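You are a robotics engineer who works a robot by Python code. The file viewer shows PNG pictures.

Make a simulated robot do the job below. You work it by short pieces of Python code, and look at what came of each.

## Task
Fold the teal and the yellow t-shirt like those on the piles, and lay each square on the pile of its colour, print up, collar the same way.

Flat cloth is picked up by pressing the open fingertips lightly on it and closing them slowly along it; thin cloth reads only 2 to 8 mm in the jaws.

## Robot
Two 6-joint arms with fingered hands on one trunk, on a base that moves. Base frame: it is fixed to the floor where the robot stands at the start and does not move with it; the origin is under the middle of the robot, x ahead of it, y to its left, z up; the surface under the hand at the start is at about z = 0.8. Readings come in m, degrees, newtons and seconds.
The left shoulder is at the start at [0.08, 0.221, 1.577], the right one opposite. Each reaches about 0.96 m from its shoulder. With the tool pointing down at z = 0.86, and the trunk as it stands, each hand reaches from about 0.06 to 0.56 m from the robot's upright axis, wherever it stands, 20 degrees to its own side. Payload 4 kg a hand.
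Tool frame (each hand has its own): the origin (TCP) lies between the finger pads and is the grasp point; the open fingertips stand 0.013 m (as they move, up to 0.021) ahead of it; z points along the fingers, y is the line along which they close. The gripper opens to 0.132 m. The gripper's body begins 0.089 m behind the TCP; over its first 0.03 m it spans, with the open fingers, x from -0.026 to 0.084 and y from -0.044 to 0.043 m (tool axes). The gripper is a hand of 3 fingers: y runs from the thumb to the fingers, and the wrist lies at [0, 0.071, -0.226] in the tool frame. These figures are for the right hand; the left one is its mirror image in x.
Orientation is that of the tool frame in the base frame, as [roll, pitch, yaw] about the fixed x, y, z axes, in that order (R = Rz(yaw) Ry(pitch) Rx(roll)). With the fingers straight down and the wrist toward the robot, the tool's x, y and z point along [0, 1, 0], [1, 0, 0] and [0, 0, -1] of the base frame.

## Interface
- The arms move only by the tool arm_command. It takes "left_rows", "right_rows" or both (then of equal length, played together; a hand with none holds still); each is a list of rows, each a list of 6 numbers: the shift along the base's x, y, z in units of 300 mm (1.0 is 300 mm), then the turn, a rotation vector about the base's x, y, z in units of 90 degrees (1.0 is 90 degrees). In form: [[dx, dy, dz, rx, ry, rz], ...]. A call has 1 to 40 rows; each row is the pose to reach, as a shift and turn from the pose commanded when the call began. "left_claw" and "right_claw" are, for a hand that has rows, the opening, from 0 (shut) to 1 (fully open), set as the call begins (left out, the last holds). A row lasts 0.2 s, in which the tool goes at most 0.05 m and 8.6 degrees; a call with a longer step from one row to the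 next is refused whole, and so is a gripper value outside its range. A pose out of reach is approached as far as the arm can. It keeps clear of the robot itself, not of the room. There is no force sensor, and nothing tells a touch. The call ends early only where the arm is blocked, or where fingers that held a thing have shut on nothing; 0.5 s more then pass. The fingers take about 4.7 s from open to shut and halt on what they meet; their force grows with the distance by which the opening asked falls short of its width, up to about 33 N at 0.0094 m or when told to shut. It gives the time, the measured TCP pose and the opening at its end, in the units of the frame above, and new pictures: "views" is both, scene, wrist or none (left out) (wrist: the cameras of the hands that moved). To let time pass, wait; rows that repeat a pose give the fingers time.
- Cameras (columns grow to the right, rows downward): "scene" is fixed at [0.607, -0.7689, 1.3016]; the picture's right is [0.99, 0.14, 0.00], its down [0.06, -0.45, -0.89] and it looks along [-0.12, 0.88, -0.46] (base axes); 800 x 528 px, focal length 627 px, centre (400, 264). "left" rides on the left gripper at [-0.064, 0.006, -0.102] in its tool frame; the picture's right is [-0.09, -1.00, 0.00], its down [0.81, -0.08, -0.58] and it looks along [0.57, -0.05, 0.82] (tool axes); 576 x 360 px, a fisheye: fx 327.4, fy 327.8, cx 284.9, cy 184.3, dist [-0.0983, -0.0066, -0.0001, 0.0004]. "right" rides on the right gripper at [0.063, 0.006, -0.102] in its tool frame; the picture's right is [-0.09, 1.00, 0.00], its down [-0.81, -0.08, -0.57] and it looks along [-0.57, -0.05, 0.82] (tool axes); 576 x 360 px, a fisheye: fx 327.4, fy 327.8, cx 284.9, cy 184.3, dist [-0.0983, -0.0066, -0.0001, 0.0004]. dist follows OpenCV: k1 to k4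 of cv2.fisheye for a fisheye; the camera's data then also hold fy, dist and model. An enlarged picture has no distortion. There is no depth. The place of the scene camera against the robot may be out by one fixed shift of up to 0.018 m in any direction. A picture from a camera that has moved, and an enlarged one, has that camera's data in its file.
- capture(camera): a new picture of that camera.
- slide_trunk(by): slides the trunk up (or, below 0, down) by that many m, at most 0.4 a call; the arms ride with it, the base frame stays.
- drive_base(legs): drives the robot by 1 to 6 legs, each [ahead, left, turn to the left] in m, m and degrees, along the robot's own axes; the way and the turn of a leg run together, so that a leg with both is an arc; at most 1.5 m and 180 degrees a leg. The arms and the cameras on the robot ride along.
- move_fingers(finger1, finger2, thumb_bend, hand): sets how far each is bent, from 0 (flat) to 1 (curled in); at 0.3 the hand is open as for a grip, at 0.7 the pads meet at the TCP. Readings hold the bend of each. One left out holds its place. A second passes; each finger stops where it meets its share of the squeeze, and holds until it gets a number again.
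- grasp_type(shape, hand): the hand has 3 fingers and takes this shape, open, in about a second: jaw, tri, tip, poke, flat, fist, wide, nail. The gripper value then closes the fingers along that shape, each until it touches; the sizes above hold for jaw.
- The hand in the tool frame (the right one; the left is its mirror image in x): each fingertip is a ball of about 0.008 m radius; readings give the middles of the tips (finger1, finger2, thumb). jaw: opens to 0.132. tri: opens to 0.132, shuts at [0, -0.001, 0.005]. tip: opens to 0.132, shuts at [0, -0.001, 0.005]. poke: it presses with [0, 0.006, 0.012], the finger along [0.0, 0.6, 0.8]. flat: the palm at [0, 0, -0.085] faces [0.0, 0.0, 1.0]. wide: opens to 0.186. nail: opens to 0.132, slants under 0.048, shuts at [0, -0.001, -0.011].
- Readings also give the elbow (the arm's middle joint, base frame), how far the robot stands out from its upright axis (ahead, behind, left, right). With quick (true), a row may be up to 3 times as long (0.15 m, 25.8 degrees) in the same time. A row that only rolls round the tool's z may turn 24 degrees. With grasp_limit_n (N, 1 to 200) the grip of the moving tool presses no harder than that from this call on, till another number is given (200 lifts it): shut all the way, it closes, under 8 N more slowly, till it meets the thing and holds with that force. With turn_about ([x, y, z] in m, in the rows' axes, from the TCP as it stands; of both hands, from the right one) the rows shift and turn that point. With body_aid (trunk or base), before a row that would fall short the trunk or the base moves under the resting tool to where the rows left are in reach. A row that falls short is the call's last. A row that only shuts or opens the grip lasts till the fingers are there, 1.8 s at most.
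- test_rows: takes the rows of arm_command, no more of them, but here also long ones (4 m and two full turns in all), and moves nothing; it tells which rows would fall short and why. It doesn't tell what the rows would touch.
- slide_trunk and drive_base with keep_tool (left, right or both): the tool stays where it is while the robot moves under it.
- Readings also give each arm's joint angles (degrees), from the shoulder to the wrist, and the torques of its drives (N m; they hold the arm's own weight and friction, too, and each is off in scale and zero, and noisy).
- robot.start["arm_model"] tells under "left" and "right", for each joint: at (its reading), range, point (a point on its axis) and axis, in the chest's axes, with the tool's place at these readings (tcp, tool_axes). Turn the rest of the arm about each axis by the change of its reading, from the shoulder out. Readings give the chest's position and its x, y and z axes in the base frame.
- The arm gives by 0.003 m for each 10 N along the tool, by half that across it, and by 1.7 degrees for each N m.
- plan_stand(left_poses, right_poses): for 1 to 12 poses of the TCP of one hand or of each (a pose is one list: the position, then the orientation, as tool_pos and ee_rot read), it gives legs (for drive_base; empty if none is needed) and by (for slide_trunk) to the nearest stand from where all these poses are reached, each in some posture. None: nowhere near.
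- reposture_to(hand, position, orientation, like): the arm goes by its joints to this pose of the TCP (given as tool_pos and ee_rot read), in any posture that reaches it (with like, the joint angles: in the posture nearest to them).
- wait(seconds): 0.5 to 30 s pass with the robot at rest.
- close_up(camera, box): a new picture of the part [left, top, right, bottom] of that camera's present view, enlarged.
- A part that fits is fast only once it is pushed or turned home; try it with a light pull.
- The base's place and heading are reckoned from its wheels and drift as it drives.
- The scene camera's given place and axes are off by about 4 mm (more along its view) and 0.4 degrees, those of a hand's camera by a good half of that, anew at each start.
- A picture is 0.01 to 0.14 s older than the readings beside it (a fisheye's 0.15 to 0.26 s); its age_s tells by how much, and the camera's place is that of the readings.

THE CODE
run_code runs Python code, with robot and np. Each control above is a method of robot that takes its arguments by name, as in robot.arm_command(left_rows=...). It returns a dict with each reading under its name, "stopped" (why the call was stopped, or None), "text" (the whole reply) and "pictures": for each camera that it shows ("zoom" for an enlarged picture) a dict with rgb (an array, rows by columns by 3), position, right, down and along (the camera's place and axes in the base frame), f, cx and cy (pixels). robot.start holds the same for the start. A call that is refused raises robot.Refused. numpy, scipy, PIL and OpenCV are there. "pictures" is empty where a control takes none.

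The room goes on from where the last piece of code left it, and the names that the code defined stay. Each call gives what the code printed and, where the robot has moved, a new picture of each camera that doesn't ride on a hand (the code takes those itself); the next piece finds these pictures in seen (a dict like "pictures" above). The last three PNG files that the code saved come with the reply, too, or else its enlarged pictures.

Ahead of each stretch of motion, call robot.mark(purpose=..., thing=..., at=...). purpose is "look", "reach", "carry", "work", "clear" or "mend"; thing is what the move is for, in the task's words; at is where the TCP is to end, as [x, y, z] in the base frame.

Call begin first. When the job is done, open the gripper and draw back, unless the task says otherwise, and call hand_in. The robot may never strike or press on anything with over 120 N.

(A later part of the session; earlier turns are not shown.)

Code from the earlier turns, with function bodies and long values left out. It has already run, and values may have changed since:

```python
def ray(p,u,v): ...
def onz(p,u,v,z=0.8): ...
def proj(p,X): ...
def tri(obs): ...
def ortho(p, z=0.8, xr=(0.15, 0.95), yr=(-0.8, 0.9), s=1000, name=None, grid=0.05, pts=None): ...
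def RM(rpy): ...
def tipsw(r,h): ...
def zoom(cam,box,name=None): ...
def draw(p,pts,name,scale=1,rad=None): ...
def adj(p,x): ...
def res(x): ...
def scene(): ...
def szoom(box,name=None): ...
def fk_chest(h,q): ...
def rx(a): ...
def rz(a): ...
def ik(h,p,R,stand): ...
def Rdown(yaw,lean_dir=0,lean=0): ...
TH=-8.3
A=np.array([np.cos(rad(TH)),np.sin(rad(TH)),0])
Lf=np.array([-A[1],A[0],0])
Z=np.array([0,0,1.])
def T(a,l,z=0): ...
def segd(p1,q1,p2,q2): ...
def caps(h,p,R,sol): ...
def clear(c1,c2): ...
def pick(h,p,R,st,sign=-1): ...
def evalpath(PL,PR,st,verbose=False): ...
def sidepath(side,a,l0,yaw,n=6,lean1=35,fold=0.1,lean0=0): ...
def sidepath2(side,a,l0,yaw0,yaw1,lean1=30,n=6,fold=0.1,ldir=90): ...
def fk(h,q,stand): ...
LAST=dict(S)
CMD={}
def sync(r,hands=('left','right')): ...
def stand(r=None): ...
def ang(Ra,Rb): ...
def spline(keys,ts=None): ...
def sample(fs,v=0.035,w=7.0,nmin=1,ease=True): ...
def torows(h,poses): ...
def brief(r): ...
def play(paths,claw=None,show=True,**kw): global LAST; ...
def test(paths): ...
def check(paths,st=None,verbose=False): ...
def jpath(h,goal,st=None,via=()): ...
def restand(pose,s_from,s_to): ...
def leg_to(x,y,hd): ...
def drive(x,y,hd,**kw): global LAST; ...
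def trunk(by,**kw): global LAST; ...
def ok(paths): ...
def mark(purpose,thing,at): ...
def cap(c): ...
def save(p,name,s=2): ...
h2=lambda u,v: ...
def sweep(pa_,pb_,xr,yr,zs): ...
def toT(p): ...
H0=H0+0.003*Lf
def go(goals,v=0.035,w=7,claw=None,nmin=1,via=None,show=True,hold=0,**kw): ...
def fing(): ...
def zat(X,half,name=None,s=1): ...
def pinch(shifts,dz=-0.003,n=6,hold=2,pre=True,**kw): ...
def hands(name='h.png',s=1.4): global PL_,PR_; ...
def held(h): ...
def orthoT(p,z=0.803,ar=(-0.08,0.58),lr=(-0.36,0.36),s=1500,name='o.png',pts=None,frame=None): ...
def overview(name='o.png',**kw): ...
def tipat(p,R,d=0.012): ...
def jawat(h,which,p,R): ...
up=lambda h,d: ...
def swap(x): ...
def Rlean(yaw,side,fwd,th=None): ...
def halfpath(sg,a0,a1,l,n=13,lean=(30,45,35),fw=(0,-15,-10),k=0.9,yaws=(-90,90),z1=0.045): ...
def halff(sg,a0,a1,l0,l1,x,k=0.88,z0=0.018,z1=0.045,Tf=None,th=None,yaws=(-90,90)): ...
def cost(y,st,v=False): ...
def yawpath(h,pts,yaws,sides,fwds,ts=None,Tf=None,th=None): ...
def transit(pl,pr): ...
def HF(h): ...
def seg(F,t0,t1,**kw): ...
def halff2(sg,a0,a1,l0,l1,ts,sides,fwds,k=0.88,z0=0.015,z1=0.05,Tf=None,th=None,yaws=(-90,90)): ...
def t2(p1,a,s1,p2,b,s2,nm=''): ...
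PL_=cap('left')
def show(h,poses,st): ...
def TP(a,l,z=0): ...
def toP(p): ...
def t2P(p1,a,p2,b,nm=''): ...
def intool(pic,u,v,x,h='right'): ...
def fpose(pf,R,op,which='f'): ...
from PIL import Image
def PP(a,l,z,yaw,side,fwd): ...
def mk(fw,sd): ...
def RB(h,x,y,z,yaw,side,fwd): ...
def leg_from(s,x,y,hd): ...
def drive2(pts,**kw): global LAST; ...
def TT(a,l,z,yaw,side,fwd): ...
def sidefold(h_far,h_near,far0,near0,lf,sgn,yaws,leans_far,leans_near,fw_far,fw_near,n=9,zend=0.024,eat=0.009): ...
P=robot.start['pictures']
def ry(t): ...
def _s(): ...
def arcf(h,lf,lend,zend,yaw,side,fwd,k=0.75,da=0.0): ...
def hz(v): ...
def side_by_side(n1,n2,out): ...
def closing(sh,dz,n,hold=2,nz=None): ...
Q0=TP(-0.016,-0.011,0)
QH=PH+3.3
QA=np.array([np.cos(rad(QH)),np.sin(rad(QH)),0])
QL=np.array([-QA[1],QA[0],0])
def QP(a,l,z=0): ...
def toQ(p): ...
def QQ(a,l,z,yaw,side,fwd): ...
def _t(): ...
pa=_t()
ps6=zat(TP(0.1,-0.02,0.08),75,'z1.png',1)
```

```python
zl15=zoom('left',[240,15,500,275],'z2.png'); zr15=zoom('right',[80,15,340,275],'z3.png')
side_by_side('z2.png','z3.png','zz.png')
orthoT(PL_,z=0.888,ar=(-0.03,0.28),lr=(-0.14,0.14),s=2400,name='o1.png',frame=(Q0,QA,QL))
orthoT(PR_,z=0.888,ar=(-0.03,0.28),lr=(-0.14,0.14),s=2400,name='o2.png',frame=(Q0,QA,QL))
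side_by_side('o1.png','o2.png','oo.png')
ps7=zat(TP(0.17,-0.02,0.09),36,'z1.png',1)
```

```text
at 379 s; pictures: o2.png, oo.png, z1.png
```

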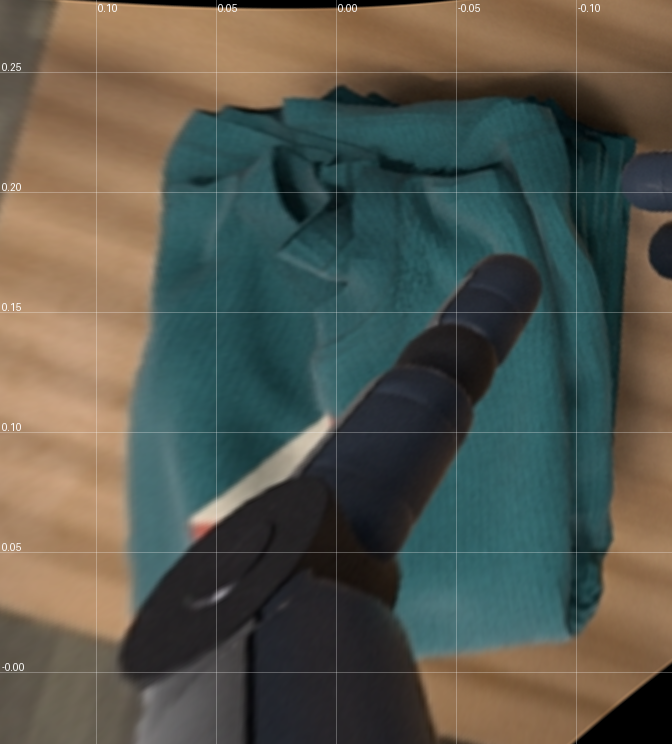

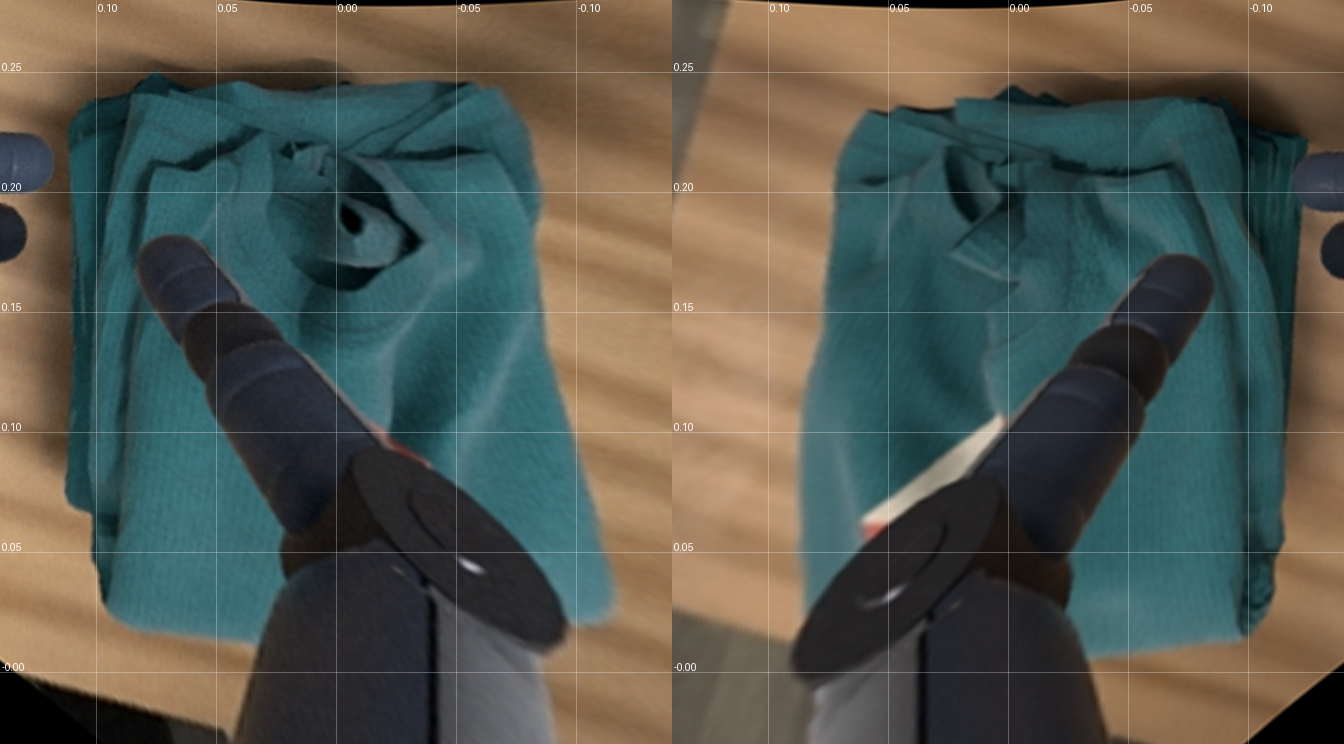

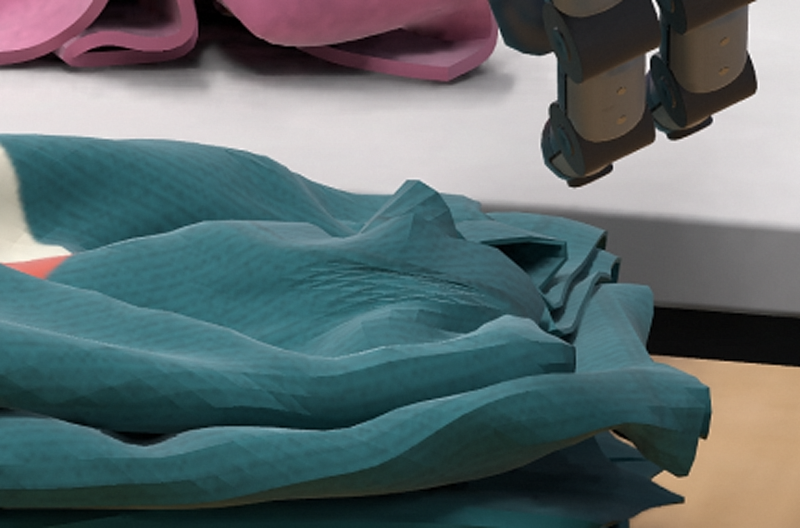

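```python
def t2Q(p1,a,p2,b,nm=''):
    X,e=tri([(p1,*a),(p2,*b)]); print(nm,np.round(toQ(X),3),e); return X
def hl(u,v): return (u/1.4,v/1.4)
def hr(u,v): return ((u-806)/1.4,v/1.4)
t2Q(PL_,hl(441,141),PR_,hr(966,104),'L shoulder')
t2Q(PL_,hl(628,88),PR_,hr(1155,133),'R shoulder')
t2Q(PR_,hr(1155,133),ps7,(574,343),'R shoulder')
t2Q(PL_,hl(608,153),PR_,hr(1004,157),'R neck tip')
t2Q(PR_,hr(1004,157),ps7,(412,180),'R neck tip')
t2Q(PL_,hl(510,96),PR_,hr(1012,90),'L neck tip')
t2Q(PL_,hl(404,86),PR_,hr(985,68),'L hem')
t2Q(PR_,hr(954,303),ps6,(346,186),'kite left')
t2Q(PR_,hr(1010,279),ps6,(390,245),'kite top')
save(zl15,'z2.png',1); save(zr15,'z3.png',1); side_by_side('z2.png','z3.png','zz.png')
```

```text
L shoulder [0.208 0.073 0.087] [0.0036 0.0036]
R shoulder [ 0.215 -0.07   0.086] [0.0014 0.0014]
R shoulder [ 0.216 -0.072  0.088] [0.0024 0.0024]
R neck tip [ 0.187 -0.005  0.117] [0.0004 0.0004]
R neck tip [0.187 0.004 0.106] [0.0033 0.0033]
L neck tip [0.222 0.029 0.088] [0.003 0.003]
L hem [0.236 0.078 0.073] [0.0061 0.0061]
kite left [0.088 0.029 0.111] [0.0037 0.0037]
kite top [0.109 0.002 0.088] [0.0021 0.0021]
at 379 s; pictures: z2.png, z3.png, zz.png
```

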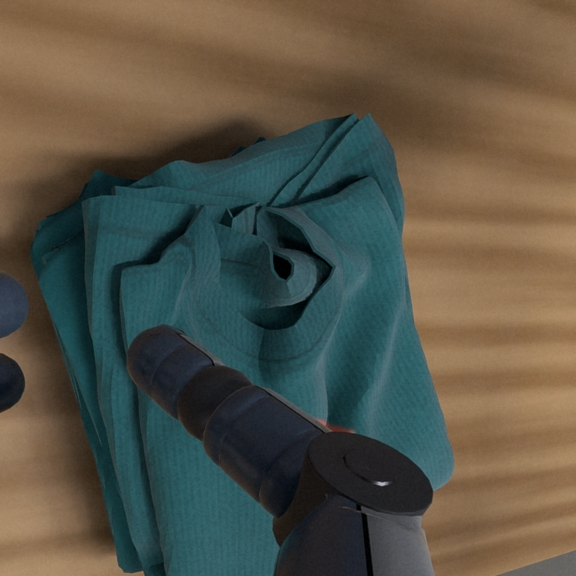

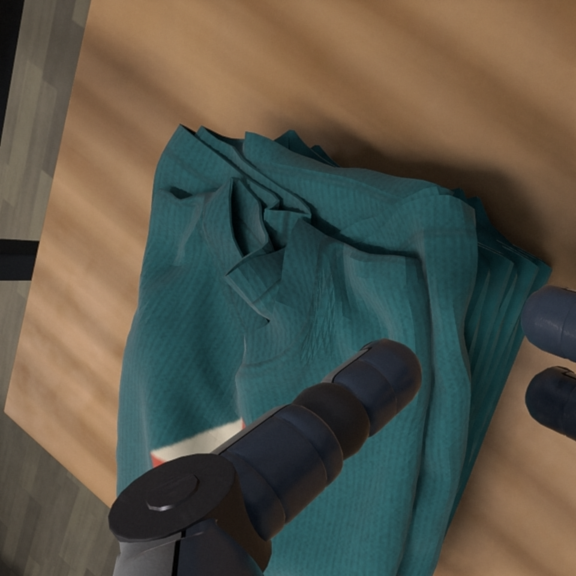

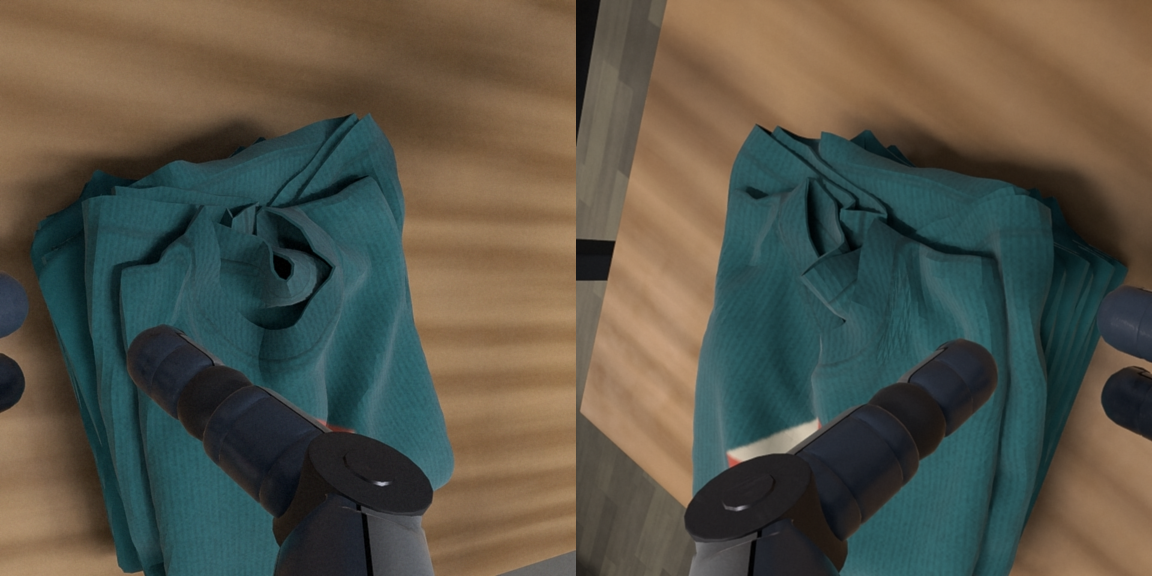

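```python
RL=Rlean(85,24,-5,th=QH); RR=Rlean(-85,-24,-5,th=QH)
gl=fpose(QP(0.186,0.060,0.0885),RL,0.006); gr=fpose(QP(0.192,-0.058,0.0885),RR,0.006)
print(evalpath([gl],[gr],stand()))
mark('work','teal t-shirt: smooth the shoulders',gr[0])
go({'left':gl,'right':gr},v=0.022,claw={'left':0.006,'right':0.006},via={'left':[(gl[0]+Z*0.03+QL*0.006,RL)],'right':[(gr[0]+Z*0.03-QL*0.006,RR)]})
print([np.round(toQ(x),4) for h in ('left','right') for x in tipsw(LAST,h)])
hands(); ps7=zat(TP(0.17,-0.02,0.09),36,'z1.png',1)
```

```text
(np.float64(30.4), np.float64(0.032), 0)
t 380.7 stopped None base [0.0896, 0.7712, 4.4] chest z 1.5388
  left [0.5916, 0.8889, 0.8981] [-156.4, 6.8, -175.8] w 0.0061 err mm [-1.1, -1.1, 0.7] 0.1 q [1.8, 6.2, 0.0, 74.4, 64.3, -84.7, 74.3]
  right [0.6116, 0.7885, 0.8979] [-156.4, -6.8, 11.0] w 0.0049 err mm [-0.7, -1.3, 0.5] 0.3 q [-5.3, 11.3, 0.0, 67.7, 64.6, -83.1, 73.4]
[array([0.1975, 0.0582, 0.0904]), array([0.1724, 0.0597, 0.0877]), array([0.1822, 0.0381, 0.0991]), array([ 0.2028, -0.0577,  0.0907]), array([ 0.1792, -0.059 ,  0.0884]), array([ 0.188 , -0.0388,  0.0996])]
at 381 s; pictures: scene, h.png, z1.png
```

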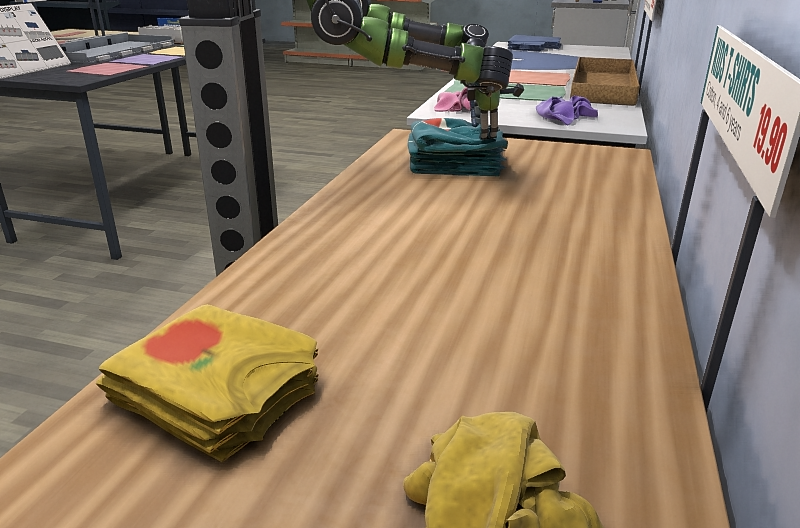

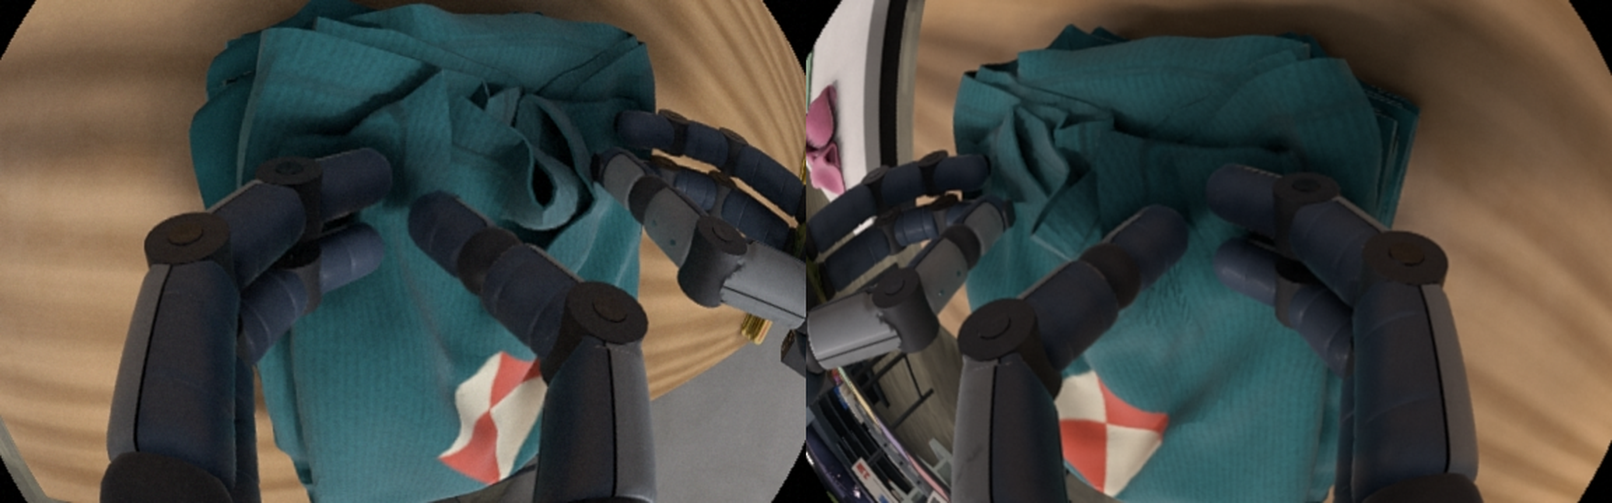

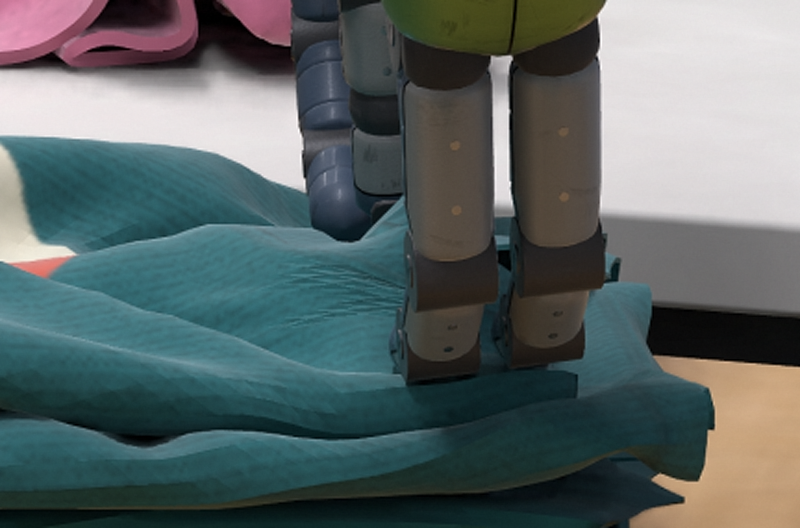

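```python
def _t():
    pa={}
    for h,s in (('left',1),('right',-1)):
        p,R=CMD[h]; d=QA*(0.014 if s>0 else 0.010)+s*QL*0.022
        pa[h]=[(p-Z*0.005,R)]+[(p-Z*(0.005+0.002*w)+d*w,R) for w in (0.2,0.45,0.7,0.9,1.0)]
    return pa
pa=_t(); assert ok(pa)
play(pa)
hands(); ps7=zat(TP(0.11,-0.02,0.08),65,'z1.png',1)
```

```text
t 382.7 stopped None base [0.0896, 0.7712, 4.4] chest z 1.5388
  left [0.6032, 0.9132, 0.8905] [-156.4, 6.8, -175.8] w 0.0061 err mm [-0.4, -0.5, 0.1] 0.1 q [4.9, 9.0, 0.0, 69.4, 63.9, -86.5, 71.1]
  right [0.6243, 0.7679, 0.8908] [-156.4, -6.8, 10.9] w 0.0046 err mm [-0.9, -1.4, 0.4] 0.4 q [-2.5, 13.5, 0.0, 63.5, 64.3, -84.8, 70.3]
at 383 s; pictures: scene, h.png, z1.png
```

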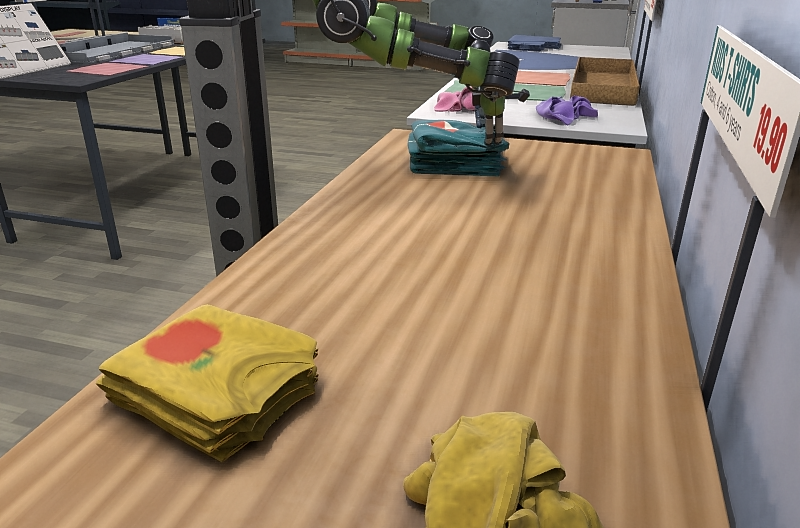

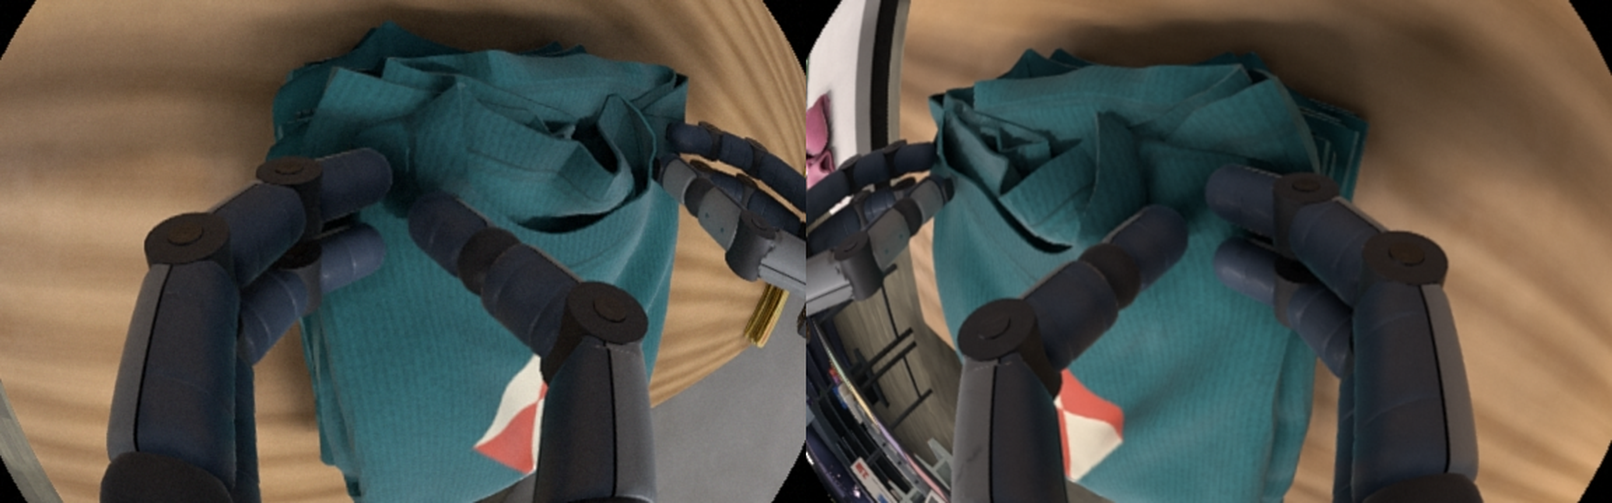

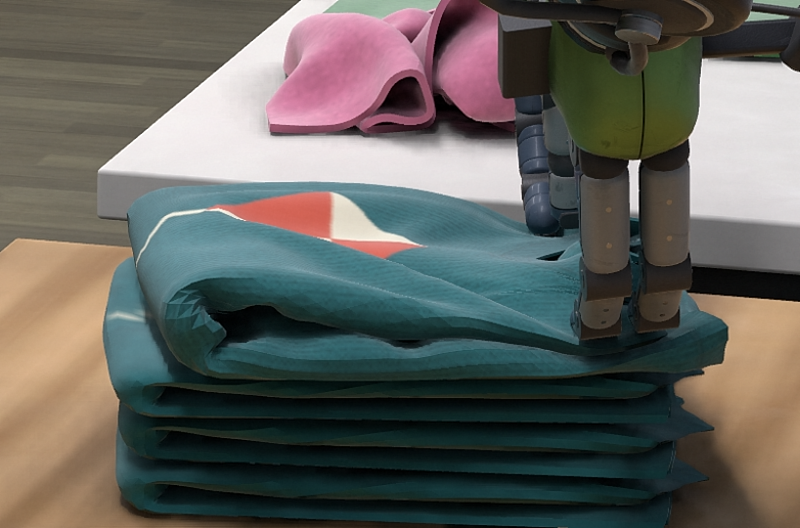

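```python
def _t():
    fs={}
    for h,s in (('left',1),('right',-1)):
        p,R=CMD[h]
        fs[h]=yawpath(h,[p,p+Z*0.03+s*QL*0.003,QP(0.18,s*0.10,0.17),QP(0.15,s*0.105,0.20)],s*np.array([85,85,85,85]),s*np.array([24,24,20,18]),[-5,-6,-12,-16],ts=[0,0.3,0.7,1],th=QH)
    return sample(fs,0.03,6)
pa=_t(); assert ok(pa)
mark('clear','teal t-shirt',pa['right'][-1][0])
play(pa,claw={'left':0.07,'right':0.07})
hands(); ps7=zat(TP(0.11,-0.02,0.07),65,'z1.png',1)
orthoT(PL_,z=0.89,ar=(-0.03,0.28),lr=(-0.14,0.14),s=2400,name='o1.png',frame=(Q0,QA,QL))
orthoT(PR_,z=0.89,ar=(-0.03,0.28),lr=(-0.14,0.14),s=2400,name='o2.png',frame=(Q0,QA,QL))
side_by_side('o1.png','o2.png','oo.png'); hands(); ps7=zat(TP(0.11,-0.02,0.07),65,'z1.png',1)
```

```text
t 384.6 stopped None base [0.0896, 0.7712, 4.4] chest z 1.5388
  left [0.5514, 0.9373, 1.0004] [-162.8, 17.1, -174.9] w 0.0699 err mm [-0.1, -0.7, 0.4] 0.3 q [7.2, -6.8, 0.0, 107.3, 58.6, -91.8, 80.9]
  right [0.5798, 0.7284, 1.0004] [-162.9, -17.3, 10.1] w 0.0707 err mm [0.2, -1.4, 0.4] 0.1 q [-0.2, -3.2, 0.0, 103.7, 58.3, -90.7, 81.5]
at 385 s; pictures: scene, oo.png, h.png, z1.png
```

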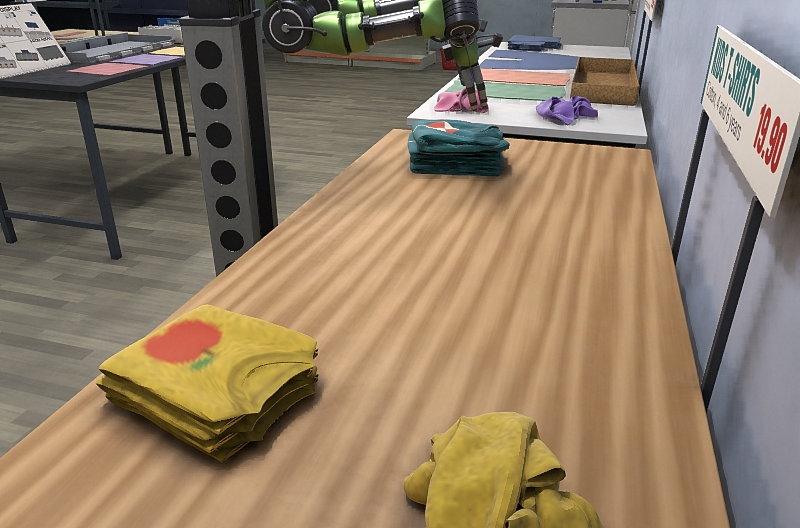

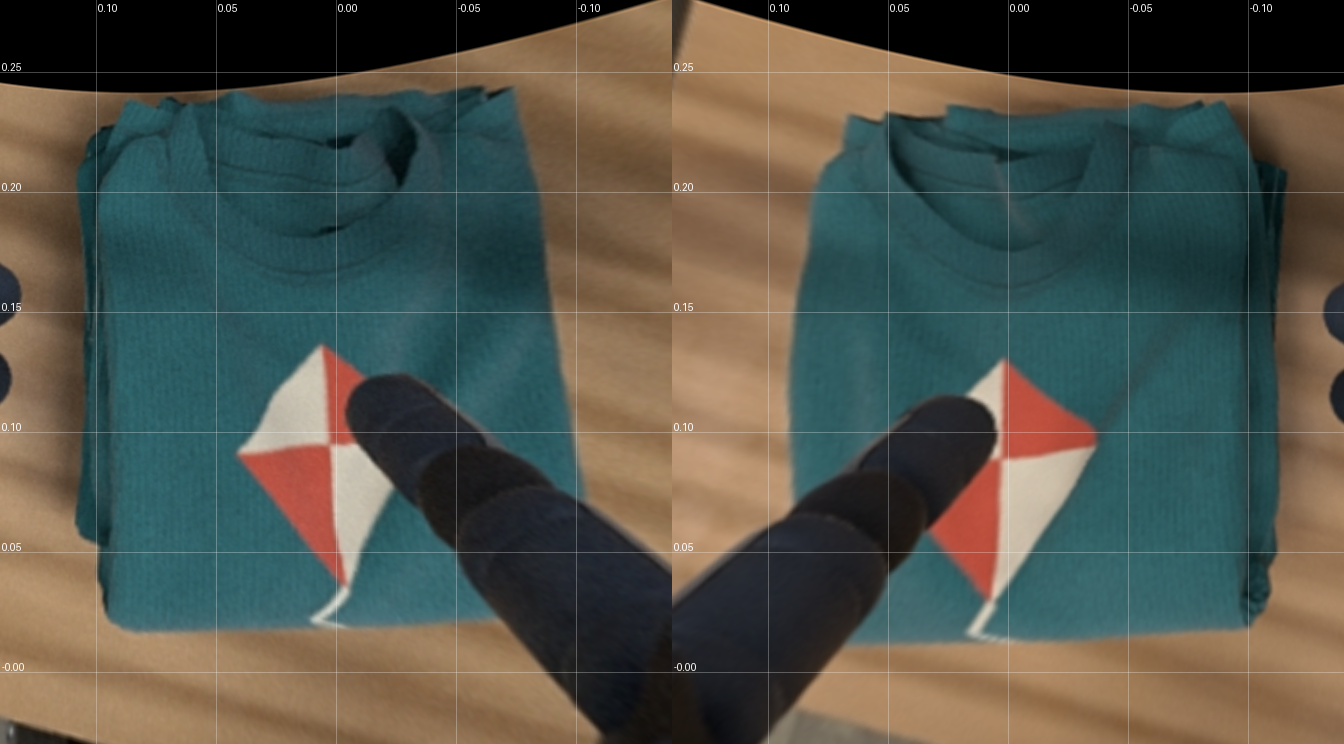

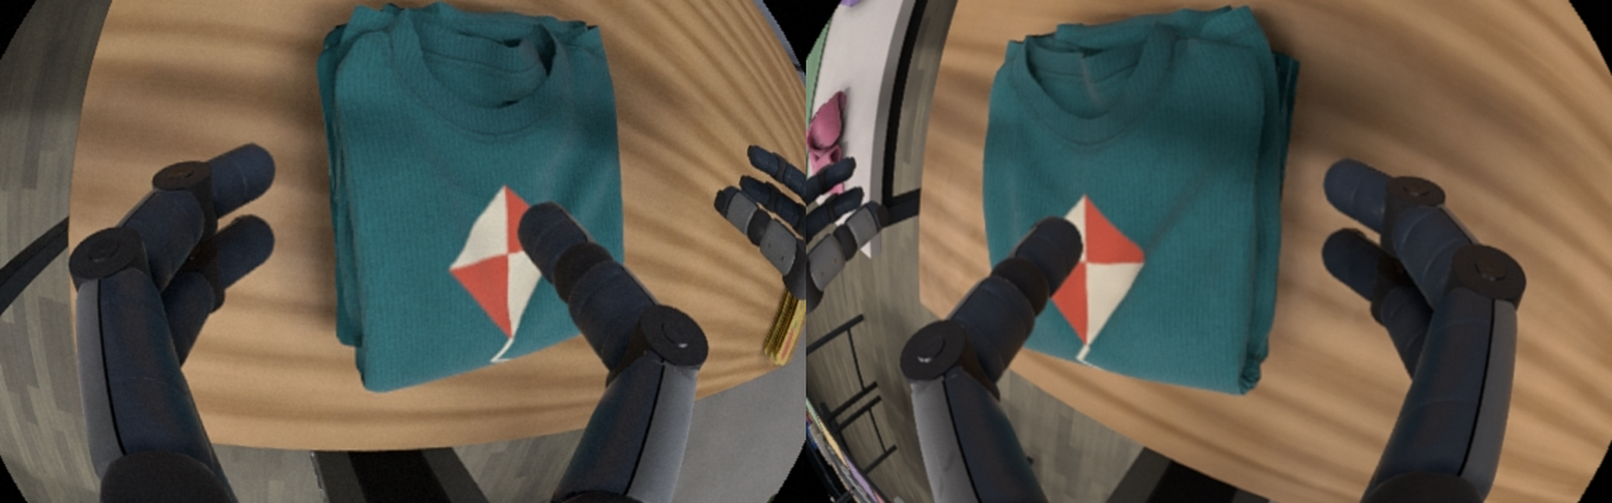

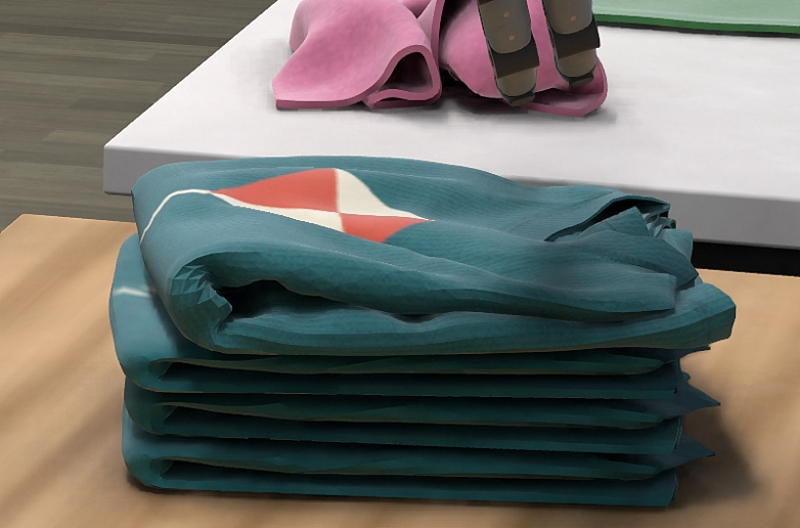

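```python
t2Q(PL_,hl(506,185),PR_,hr(1086,194),'kite top')
t2Q(PL_,hl(511,339),PR_,hr(1087,346),'kite bottom')
t2Q(PL_,hl(509,252),PR_,hr(1086,263),'kite centre')
t2Q(PL_,hl(450,268),ps7,(335,168),'kite left')
t2Q(PR_,hr(1144,261),ps7,(378,241),'kite right')
t2Q(PL_,hl(491,359),PR_,hr(1078,359),'tail')
```

```text
kite top [0.133 0.003 0.087] [0.0027 0.0027]
kite bottom [0.038 0.    0.098] [0.0024 0.0024]
kite centre [0.093 0.001 0.091] [0.0034 0.0034]
kite left [0.096 0.043 0.096] [0.0019 0.0019]
kite right [ 0.104 -0.04   0.09 ] [0.008 0.008]
tail [0.023 0.012 0.094] [0.0028 0.0028]
at 385 s; pictures: none, as the robot has not moved
```

```python
import inspect
p=cap('scene')
zoom('scene',[280,180,620,404],'y0.png')
```

```text
at 385 s; pictures: y0.png
```

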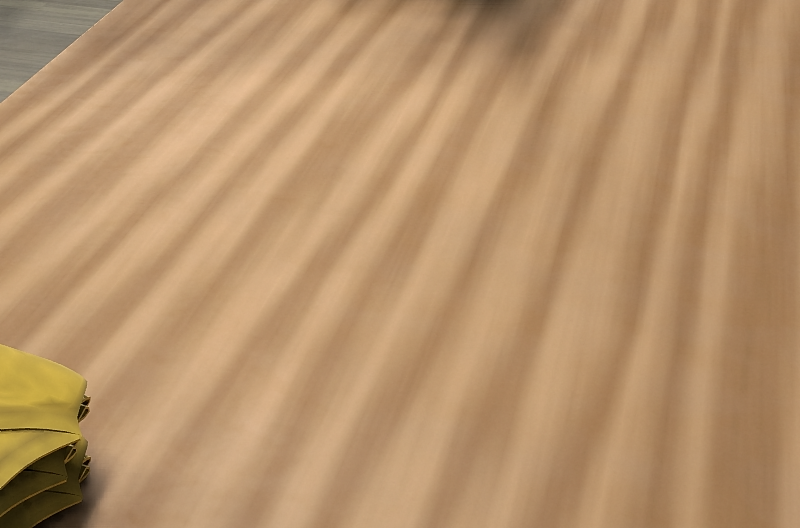

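```python
p=cap('scene'); save(p,'s.png') if 'name' in inspect.signature(save).parameters else None
Image.fromarray(p['rgb']).save('s.png')
print(proj(p,np.array([[0.65,-0.31,0.82],[0.56,-0.42,0.8],[0.76,-0.42,0.8],[0.76,-0.2,0.8]])))
```

```text
[[491.79756808 499.38449124]
 [384.48217532 602.98544064]
 [622.11847229 635.16879218]
 [588.91065472 447.55305756]]
at 385 s; pictures: s.png
```

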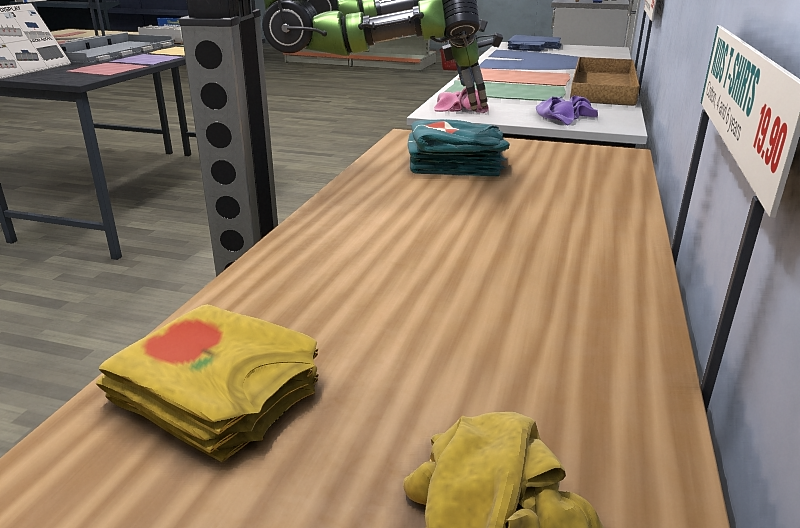

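```python
zoom('scene',[390,385,610,528],'y0.png')
zoom('scene',[80,290,340,470],'y1.png')
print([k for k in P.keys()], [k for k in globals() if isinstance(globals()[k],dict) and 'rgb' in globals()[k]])
```

```text
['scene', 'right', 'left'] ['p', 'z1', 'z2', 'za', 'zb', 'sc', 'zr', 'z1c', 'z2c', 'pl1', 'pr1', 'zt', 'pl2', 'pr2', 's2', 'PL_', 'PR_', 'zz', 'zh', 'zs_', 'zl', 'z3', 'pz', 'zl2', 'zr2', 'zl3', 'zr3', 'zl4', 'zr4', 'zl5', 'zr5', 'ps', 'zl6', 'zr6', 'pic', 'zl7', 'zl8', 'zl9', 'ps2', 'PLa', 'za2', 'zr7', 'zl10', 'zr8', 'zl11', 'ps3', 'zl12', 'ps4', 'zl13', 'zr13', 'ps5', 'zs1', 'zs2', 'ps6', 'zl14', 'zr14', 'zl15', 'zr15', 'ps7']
at 385 s; pictures: y0.png, y1.png
```

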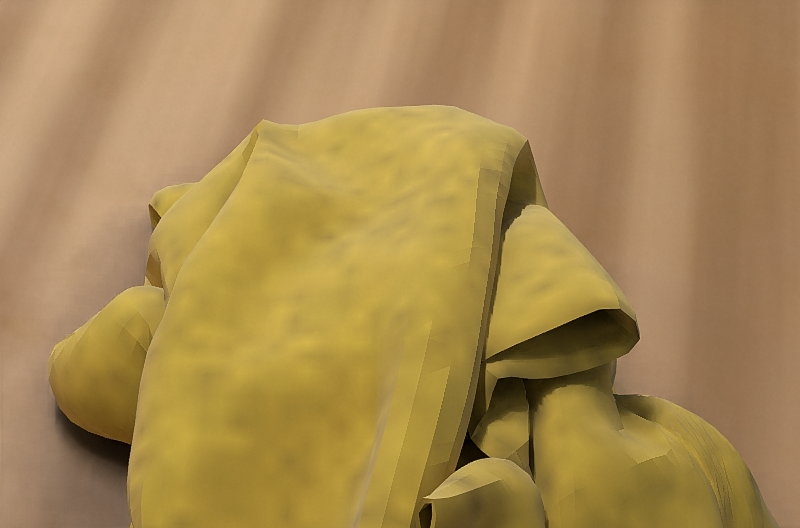

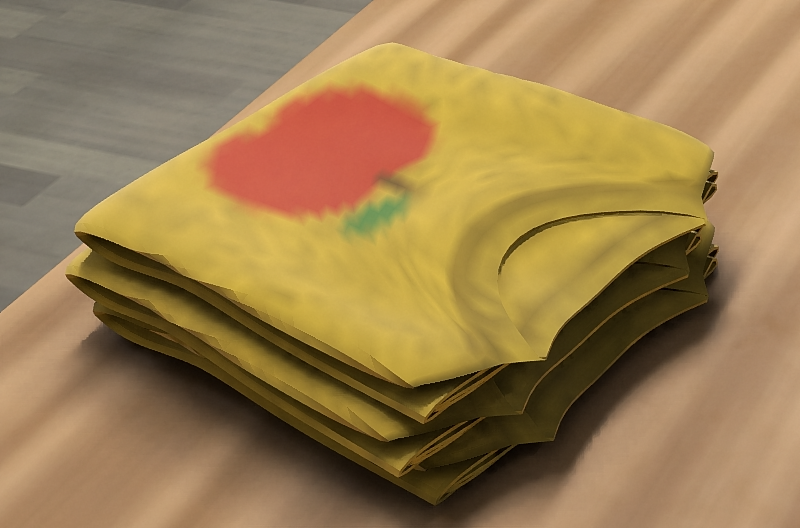

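```python
print(H0,A,Lf)
for q in [(0.65,-0.31,0.8),(0.25,-0.062,.858),(0.182,-0.218,.858),(0.423,-0.124,.858),(0.354,-0.286,.858)]: print(toT(q))
print(stand(), toT([*stand()[:2],0.8]))
print(LAST['text'])
```

```text
[0.25593307 0.28396858 0.8       ] [ 0.98952579 -0.1443562   0.        ] [0.1443562  0.98952579 0.        ]
[ 0.4757 -0.5309  0.    ]
[ 0.0441 -0.3432  0.058 ]
[-0.0007 -0.5074  0.058 ]
[ 0.2242 -0.3796  0.058 ]
[ 0.1793 -0.5498  0.058 ]
(0.0896, 0.7712, 4.4, 1.5388) [-0.2349  0.4581  0.    ]
t: 384.6
left_tool_pos: [0.5514, 0.9373, 1.0004]
left_ee_rot: [-162.8, 17.1, -174.9]
left_grip_width: 0.0699
left_shape: jaw
left_bend: [0.49, 0.48, 0.49]
left_fingertips: [[-0.0119, 0.042, 0.005], [0.0116, 0.0443, 0.0047], [0.0002, -0.0447, 0.004]]
left_joint angles: [7.2, -6.8, 0.0, 107.3, 58.6, -91.8, 80.9]
left_joint torques: [-2.51, 4.86, 2.09, 8.33, 0.92, 0.16, -0.35]
left_elbow: [0.144, 0.995, 1.162]
right_tool_pos: [0.5798, 0.7284, 1.0004]
right_ee_rot: [-162.9, -17.3, 10.1]
right_grip_width: 0.0707
right_shape: jaw
right_bend: [0.49, 0.49, 0.47]
right_fingertips: [[0.0123, 0.0434, 0.0044], [-0.0118, 0.0426, 0.0051], [-0.0004, -0.0436, 0.0049]]
right_joint angles: [-0.2, -3.2, 0.0, 103.7, 58.3, -90.7, 81.5]
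right_joint torques: [-0.43, 10.66, 1.12, 4.1, 0.77, -0.16, -0.11]
right_elbow: [0.202, 0.558, 1.162]
left joints allow a turn about the tool's z of: [40.0, -80.0]
right joints allow a turn about the tool's z of: [80.0, -40.0]
trunk travel left (down, up): [-0.791, 0.049]
robot x, y, heading: [0.0896, 0.7712, 4.4]
stands out: [0.54, 0.29, 0.32, 0.29]
chest position: [0.0908, 0.7708, 1.5388]
chest axes: [[0.9969, 0.079, -0.0019], [-0.079, 0.9969, -0.0001], [0.0018, 0.0003, 1.0]]
at 385 s; pictures: none, as the robot has not moved
```

```python
def stT(a,l,hd=0,cz=1.5): 
    q=T(a,l); return (q[0],q[1],TH+hd,cz)
for cz in (1.54,1.47,1.42,1.38):
    st=stT(-0.21,-0.43,0,cz)
    L=[TT(0.43,-0.40,0.19,80,16,-32)]; R=[TT(0.43,-0.60,0.19,-80,-16,-32)]
    print(cz,'look',evalpath(L,R,st))
    for a in (0.45,0.5,0.55):
        print('   ',a,[ (yw,fw,evalpath(None,[TT(a,-0.55,0.04,yw,-5,fw)],st)[0]) for yw in (0,-45,-90) for fw in (-15,-30)])
```

```text
1.54 look (np.float64(30.5), np.float64(0.13), 0)
    0.45 [(0, -15, -99), (0, -30, np.float64(19.1)), (-45, -15, -99), (-45, -30, np.float64(24.6)), (-90, -15, np.float64(15.1)), (-90, -30, np.float64(32.1))]
    0.5 [(0, -15, -99), (0, -30, -99), (-45, -15, -99), (-45, -30, -99), (-90, -15, -99), (-90, -30, -99)]
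    0.55 [(0, -15, -99), (0, -30, -99), (-45, -15, -99), (-45, -30, -99), (-90, -15, -99), (-90, -30, -99)]
1.47 look (np.float64(24.4), np.float64(0.13), 0)
    0.45 [(0, -15, np.float64(16.7)), (0, -30, np.float64(22.8)), (-45, -15, np.float64(24.4)), (-45, -30, np.float64(32.0)), (-90, -15, np.float64(43.4)), (-90, -30, np.float64(53.3))]
    0.5 [(0, -15, -99), (0, -30, np.float64(22.7)), (-45, -15, -99), (-45, -30, np.float64(29.2)), (-90, -15, np.float64(21.4)), (-90, -30, np.float64(38.8))]
    0.55 [(0, -15, -99), (0, -30, -99), (-45, -15, -99), (-45, -30, -99), (-90, -15, -99), (-90, -30, np.float64(8.2))]
1.42 look (np.float64(20.3), np.float64(0.13), 0)
    0.45 [(0, -15, np.float64(6.1)), (0, -30, np.float64(13.6)), (-45, -15, np.float64(15.1)), (-45, -30, np.float64(24.2)), (-90, -15, np.float64(36.9)), (-90, -30, np.float64(47.5))]
    0.5 [(0, -15, -99), (0, -30, np.float64(20.0)), (-45, -15, np.float64(15.8)), (-45, -30, np.float64(28.7)), (-90, -15, np.float64(38.9)), (-90, -30, np.float64(50.0))]
    0.55 [(0, -15, -99), (0, -30, -99), (-45, -15, -99), (-45, -30, np.float64(18.4)), (-90, -15, -99), (-90, -30, np.float64(34.1))]
1.38 look (np.float64(17.1), np.float64(0.13), 0)
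    0.45 [(0, -15, np.float64(-1.5)), (0, -30, np.float64(6.9)), (-45, -15, np.float64(9.0)), (-45, -30, np.float64(18.5)), (-90, -15, np.float64(32.1)), (-90, -30, np.float64(43.0))]
    0.5 [(0, -15, np.float64(10.4)), (0, -30, np.float64(12.6)), (-45, -15, np.float64(16.1)), (-45, -30, np.float64(22.5)), (-90, -15, np.float64(35.9)), (-90, -30, np.float64(45.3))]
    0.55 [(0, -15, -99), (0, -30, np.float64(22.5)), (-45, -15, -99), (-45, -30, np.float64(29.3)), (-90, -15, np.float64(25.7)), (-90, -30, np.float64(44.5))]
at 385 s; pictures: none, as the robot has not moved
```

```python
mark('reach','yellow t-shirt',T(0.43,-0.60,0.19))
m=T(-0.235,0.15); e=T(-0.21,-0.43)
drive2([(m[0],m[1],TH),(e[0],e[1],TH)])
go({'left':TT(0.43,-0.40,0.19,80,16,-32),'right':TT(0.43,-0.60,0.19,-80,-16,-32)},v=0.04)
hands()
```

```text
legs [[-0.034, -0.307, -12.7], [0.025, -0.58, 0.0]]
t 389.9 stopped None base [-0.0188, -0.1003, -8.0] chest z 1.5388
  left [0.4725, -0.035, 1.0003] [-162.7, 17.1, 172.6] w 0.0699 err mm [0.0, 0.0, 0.0] 0.0 q [7.2, -6.8, 0.0, 107.3, 58.6, -91.9, 80.9]
  right [0.4551, -0.245, 1.0005] [-163.0, -17.4, -2.4] w 0.0707 err mm [0.0, 0.0, 0.0] 0.0 q [-0.2, -3.2, 0.0, 103.7, 58.3, -90.7, 81.3]
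t 392.7 stopped None base [-0.0188, -0.1006, -8.0] chest z 1.5388
  left [0.6228, -0.1762, 0.9902] [-168.3, 34.0, 165.4] w 0.0699 err mm [-0.9, -2.3, 0.2] 0.1 q [-10.0, 13.1, 0.0, 80.0, 55.1, -68.5, 66.7]
  right [0.5948, -0.3728, 0.9897] [-168.2, -34.0, -2.0] w 0.0707 err mm [-0.0, -1.0, -0.3] 0.2 q [11.4, 13.2, 0.0, 79.7, 58.8, -86.0, 55.0]
at 393 s; pictures: scene, h.png
```

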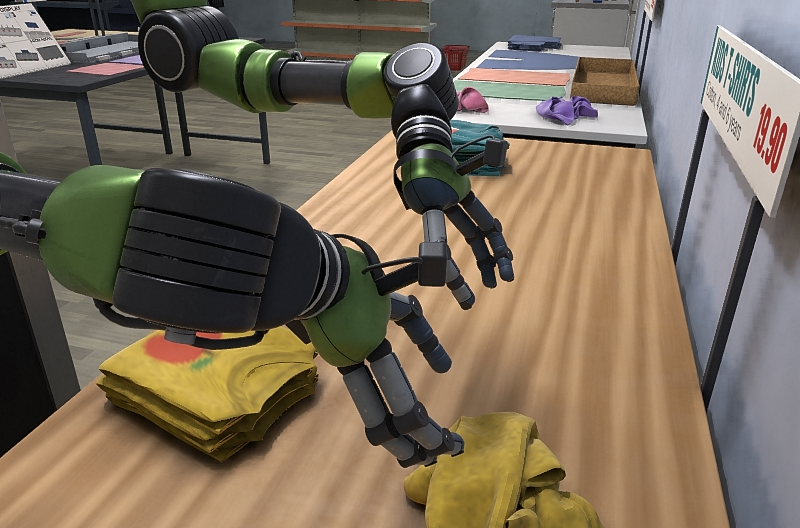

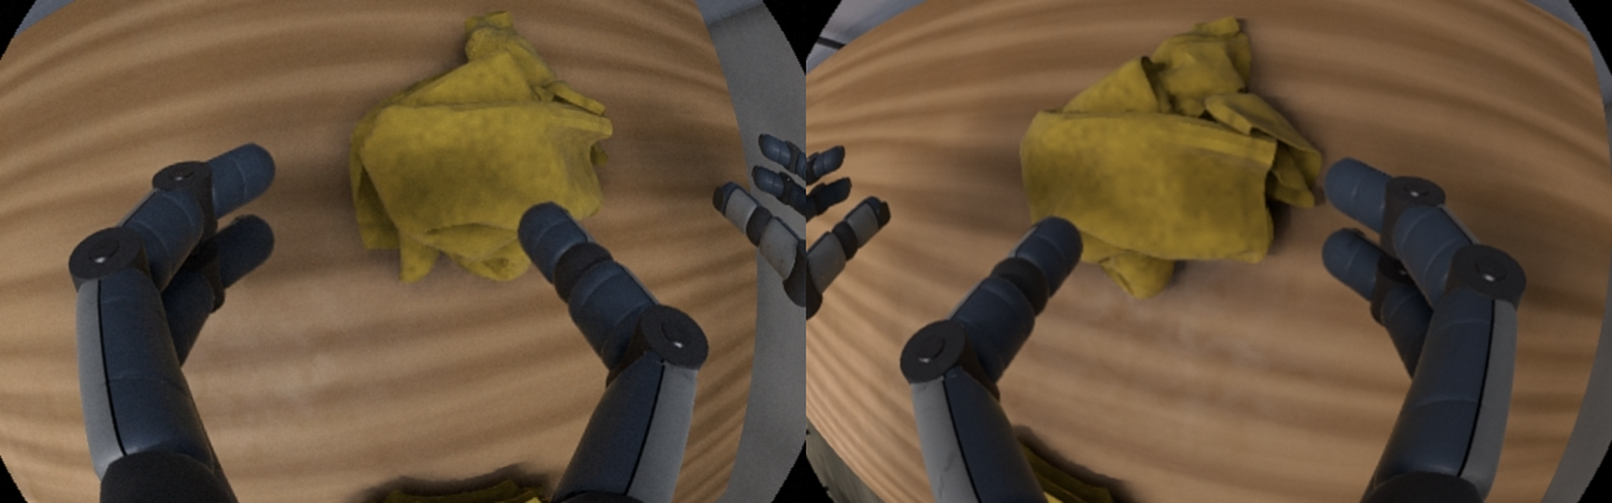

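```python
yl1=zoom('left',[215,0,475,210]); yr1=zoom('right',[130,0,400,220])
save(yl1,'a.png',2); save(yr1,'b.png',2)
print(yl1['rgb'].shape,yr1['rgb'].shape)
ys1=szoom([390,385,610,528]); save(ys1,'c.png',1)
```

```text
(576, 576, 3) (576, 576, 3)
at 393 s; pictures: a.png, b.png, c.png
```

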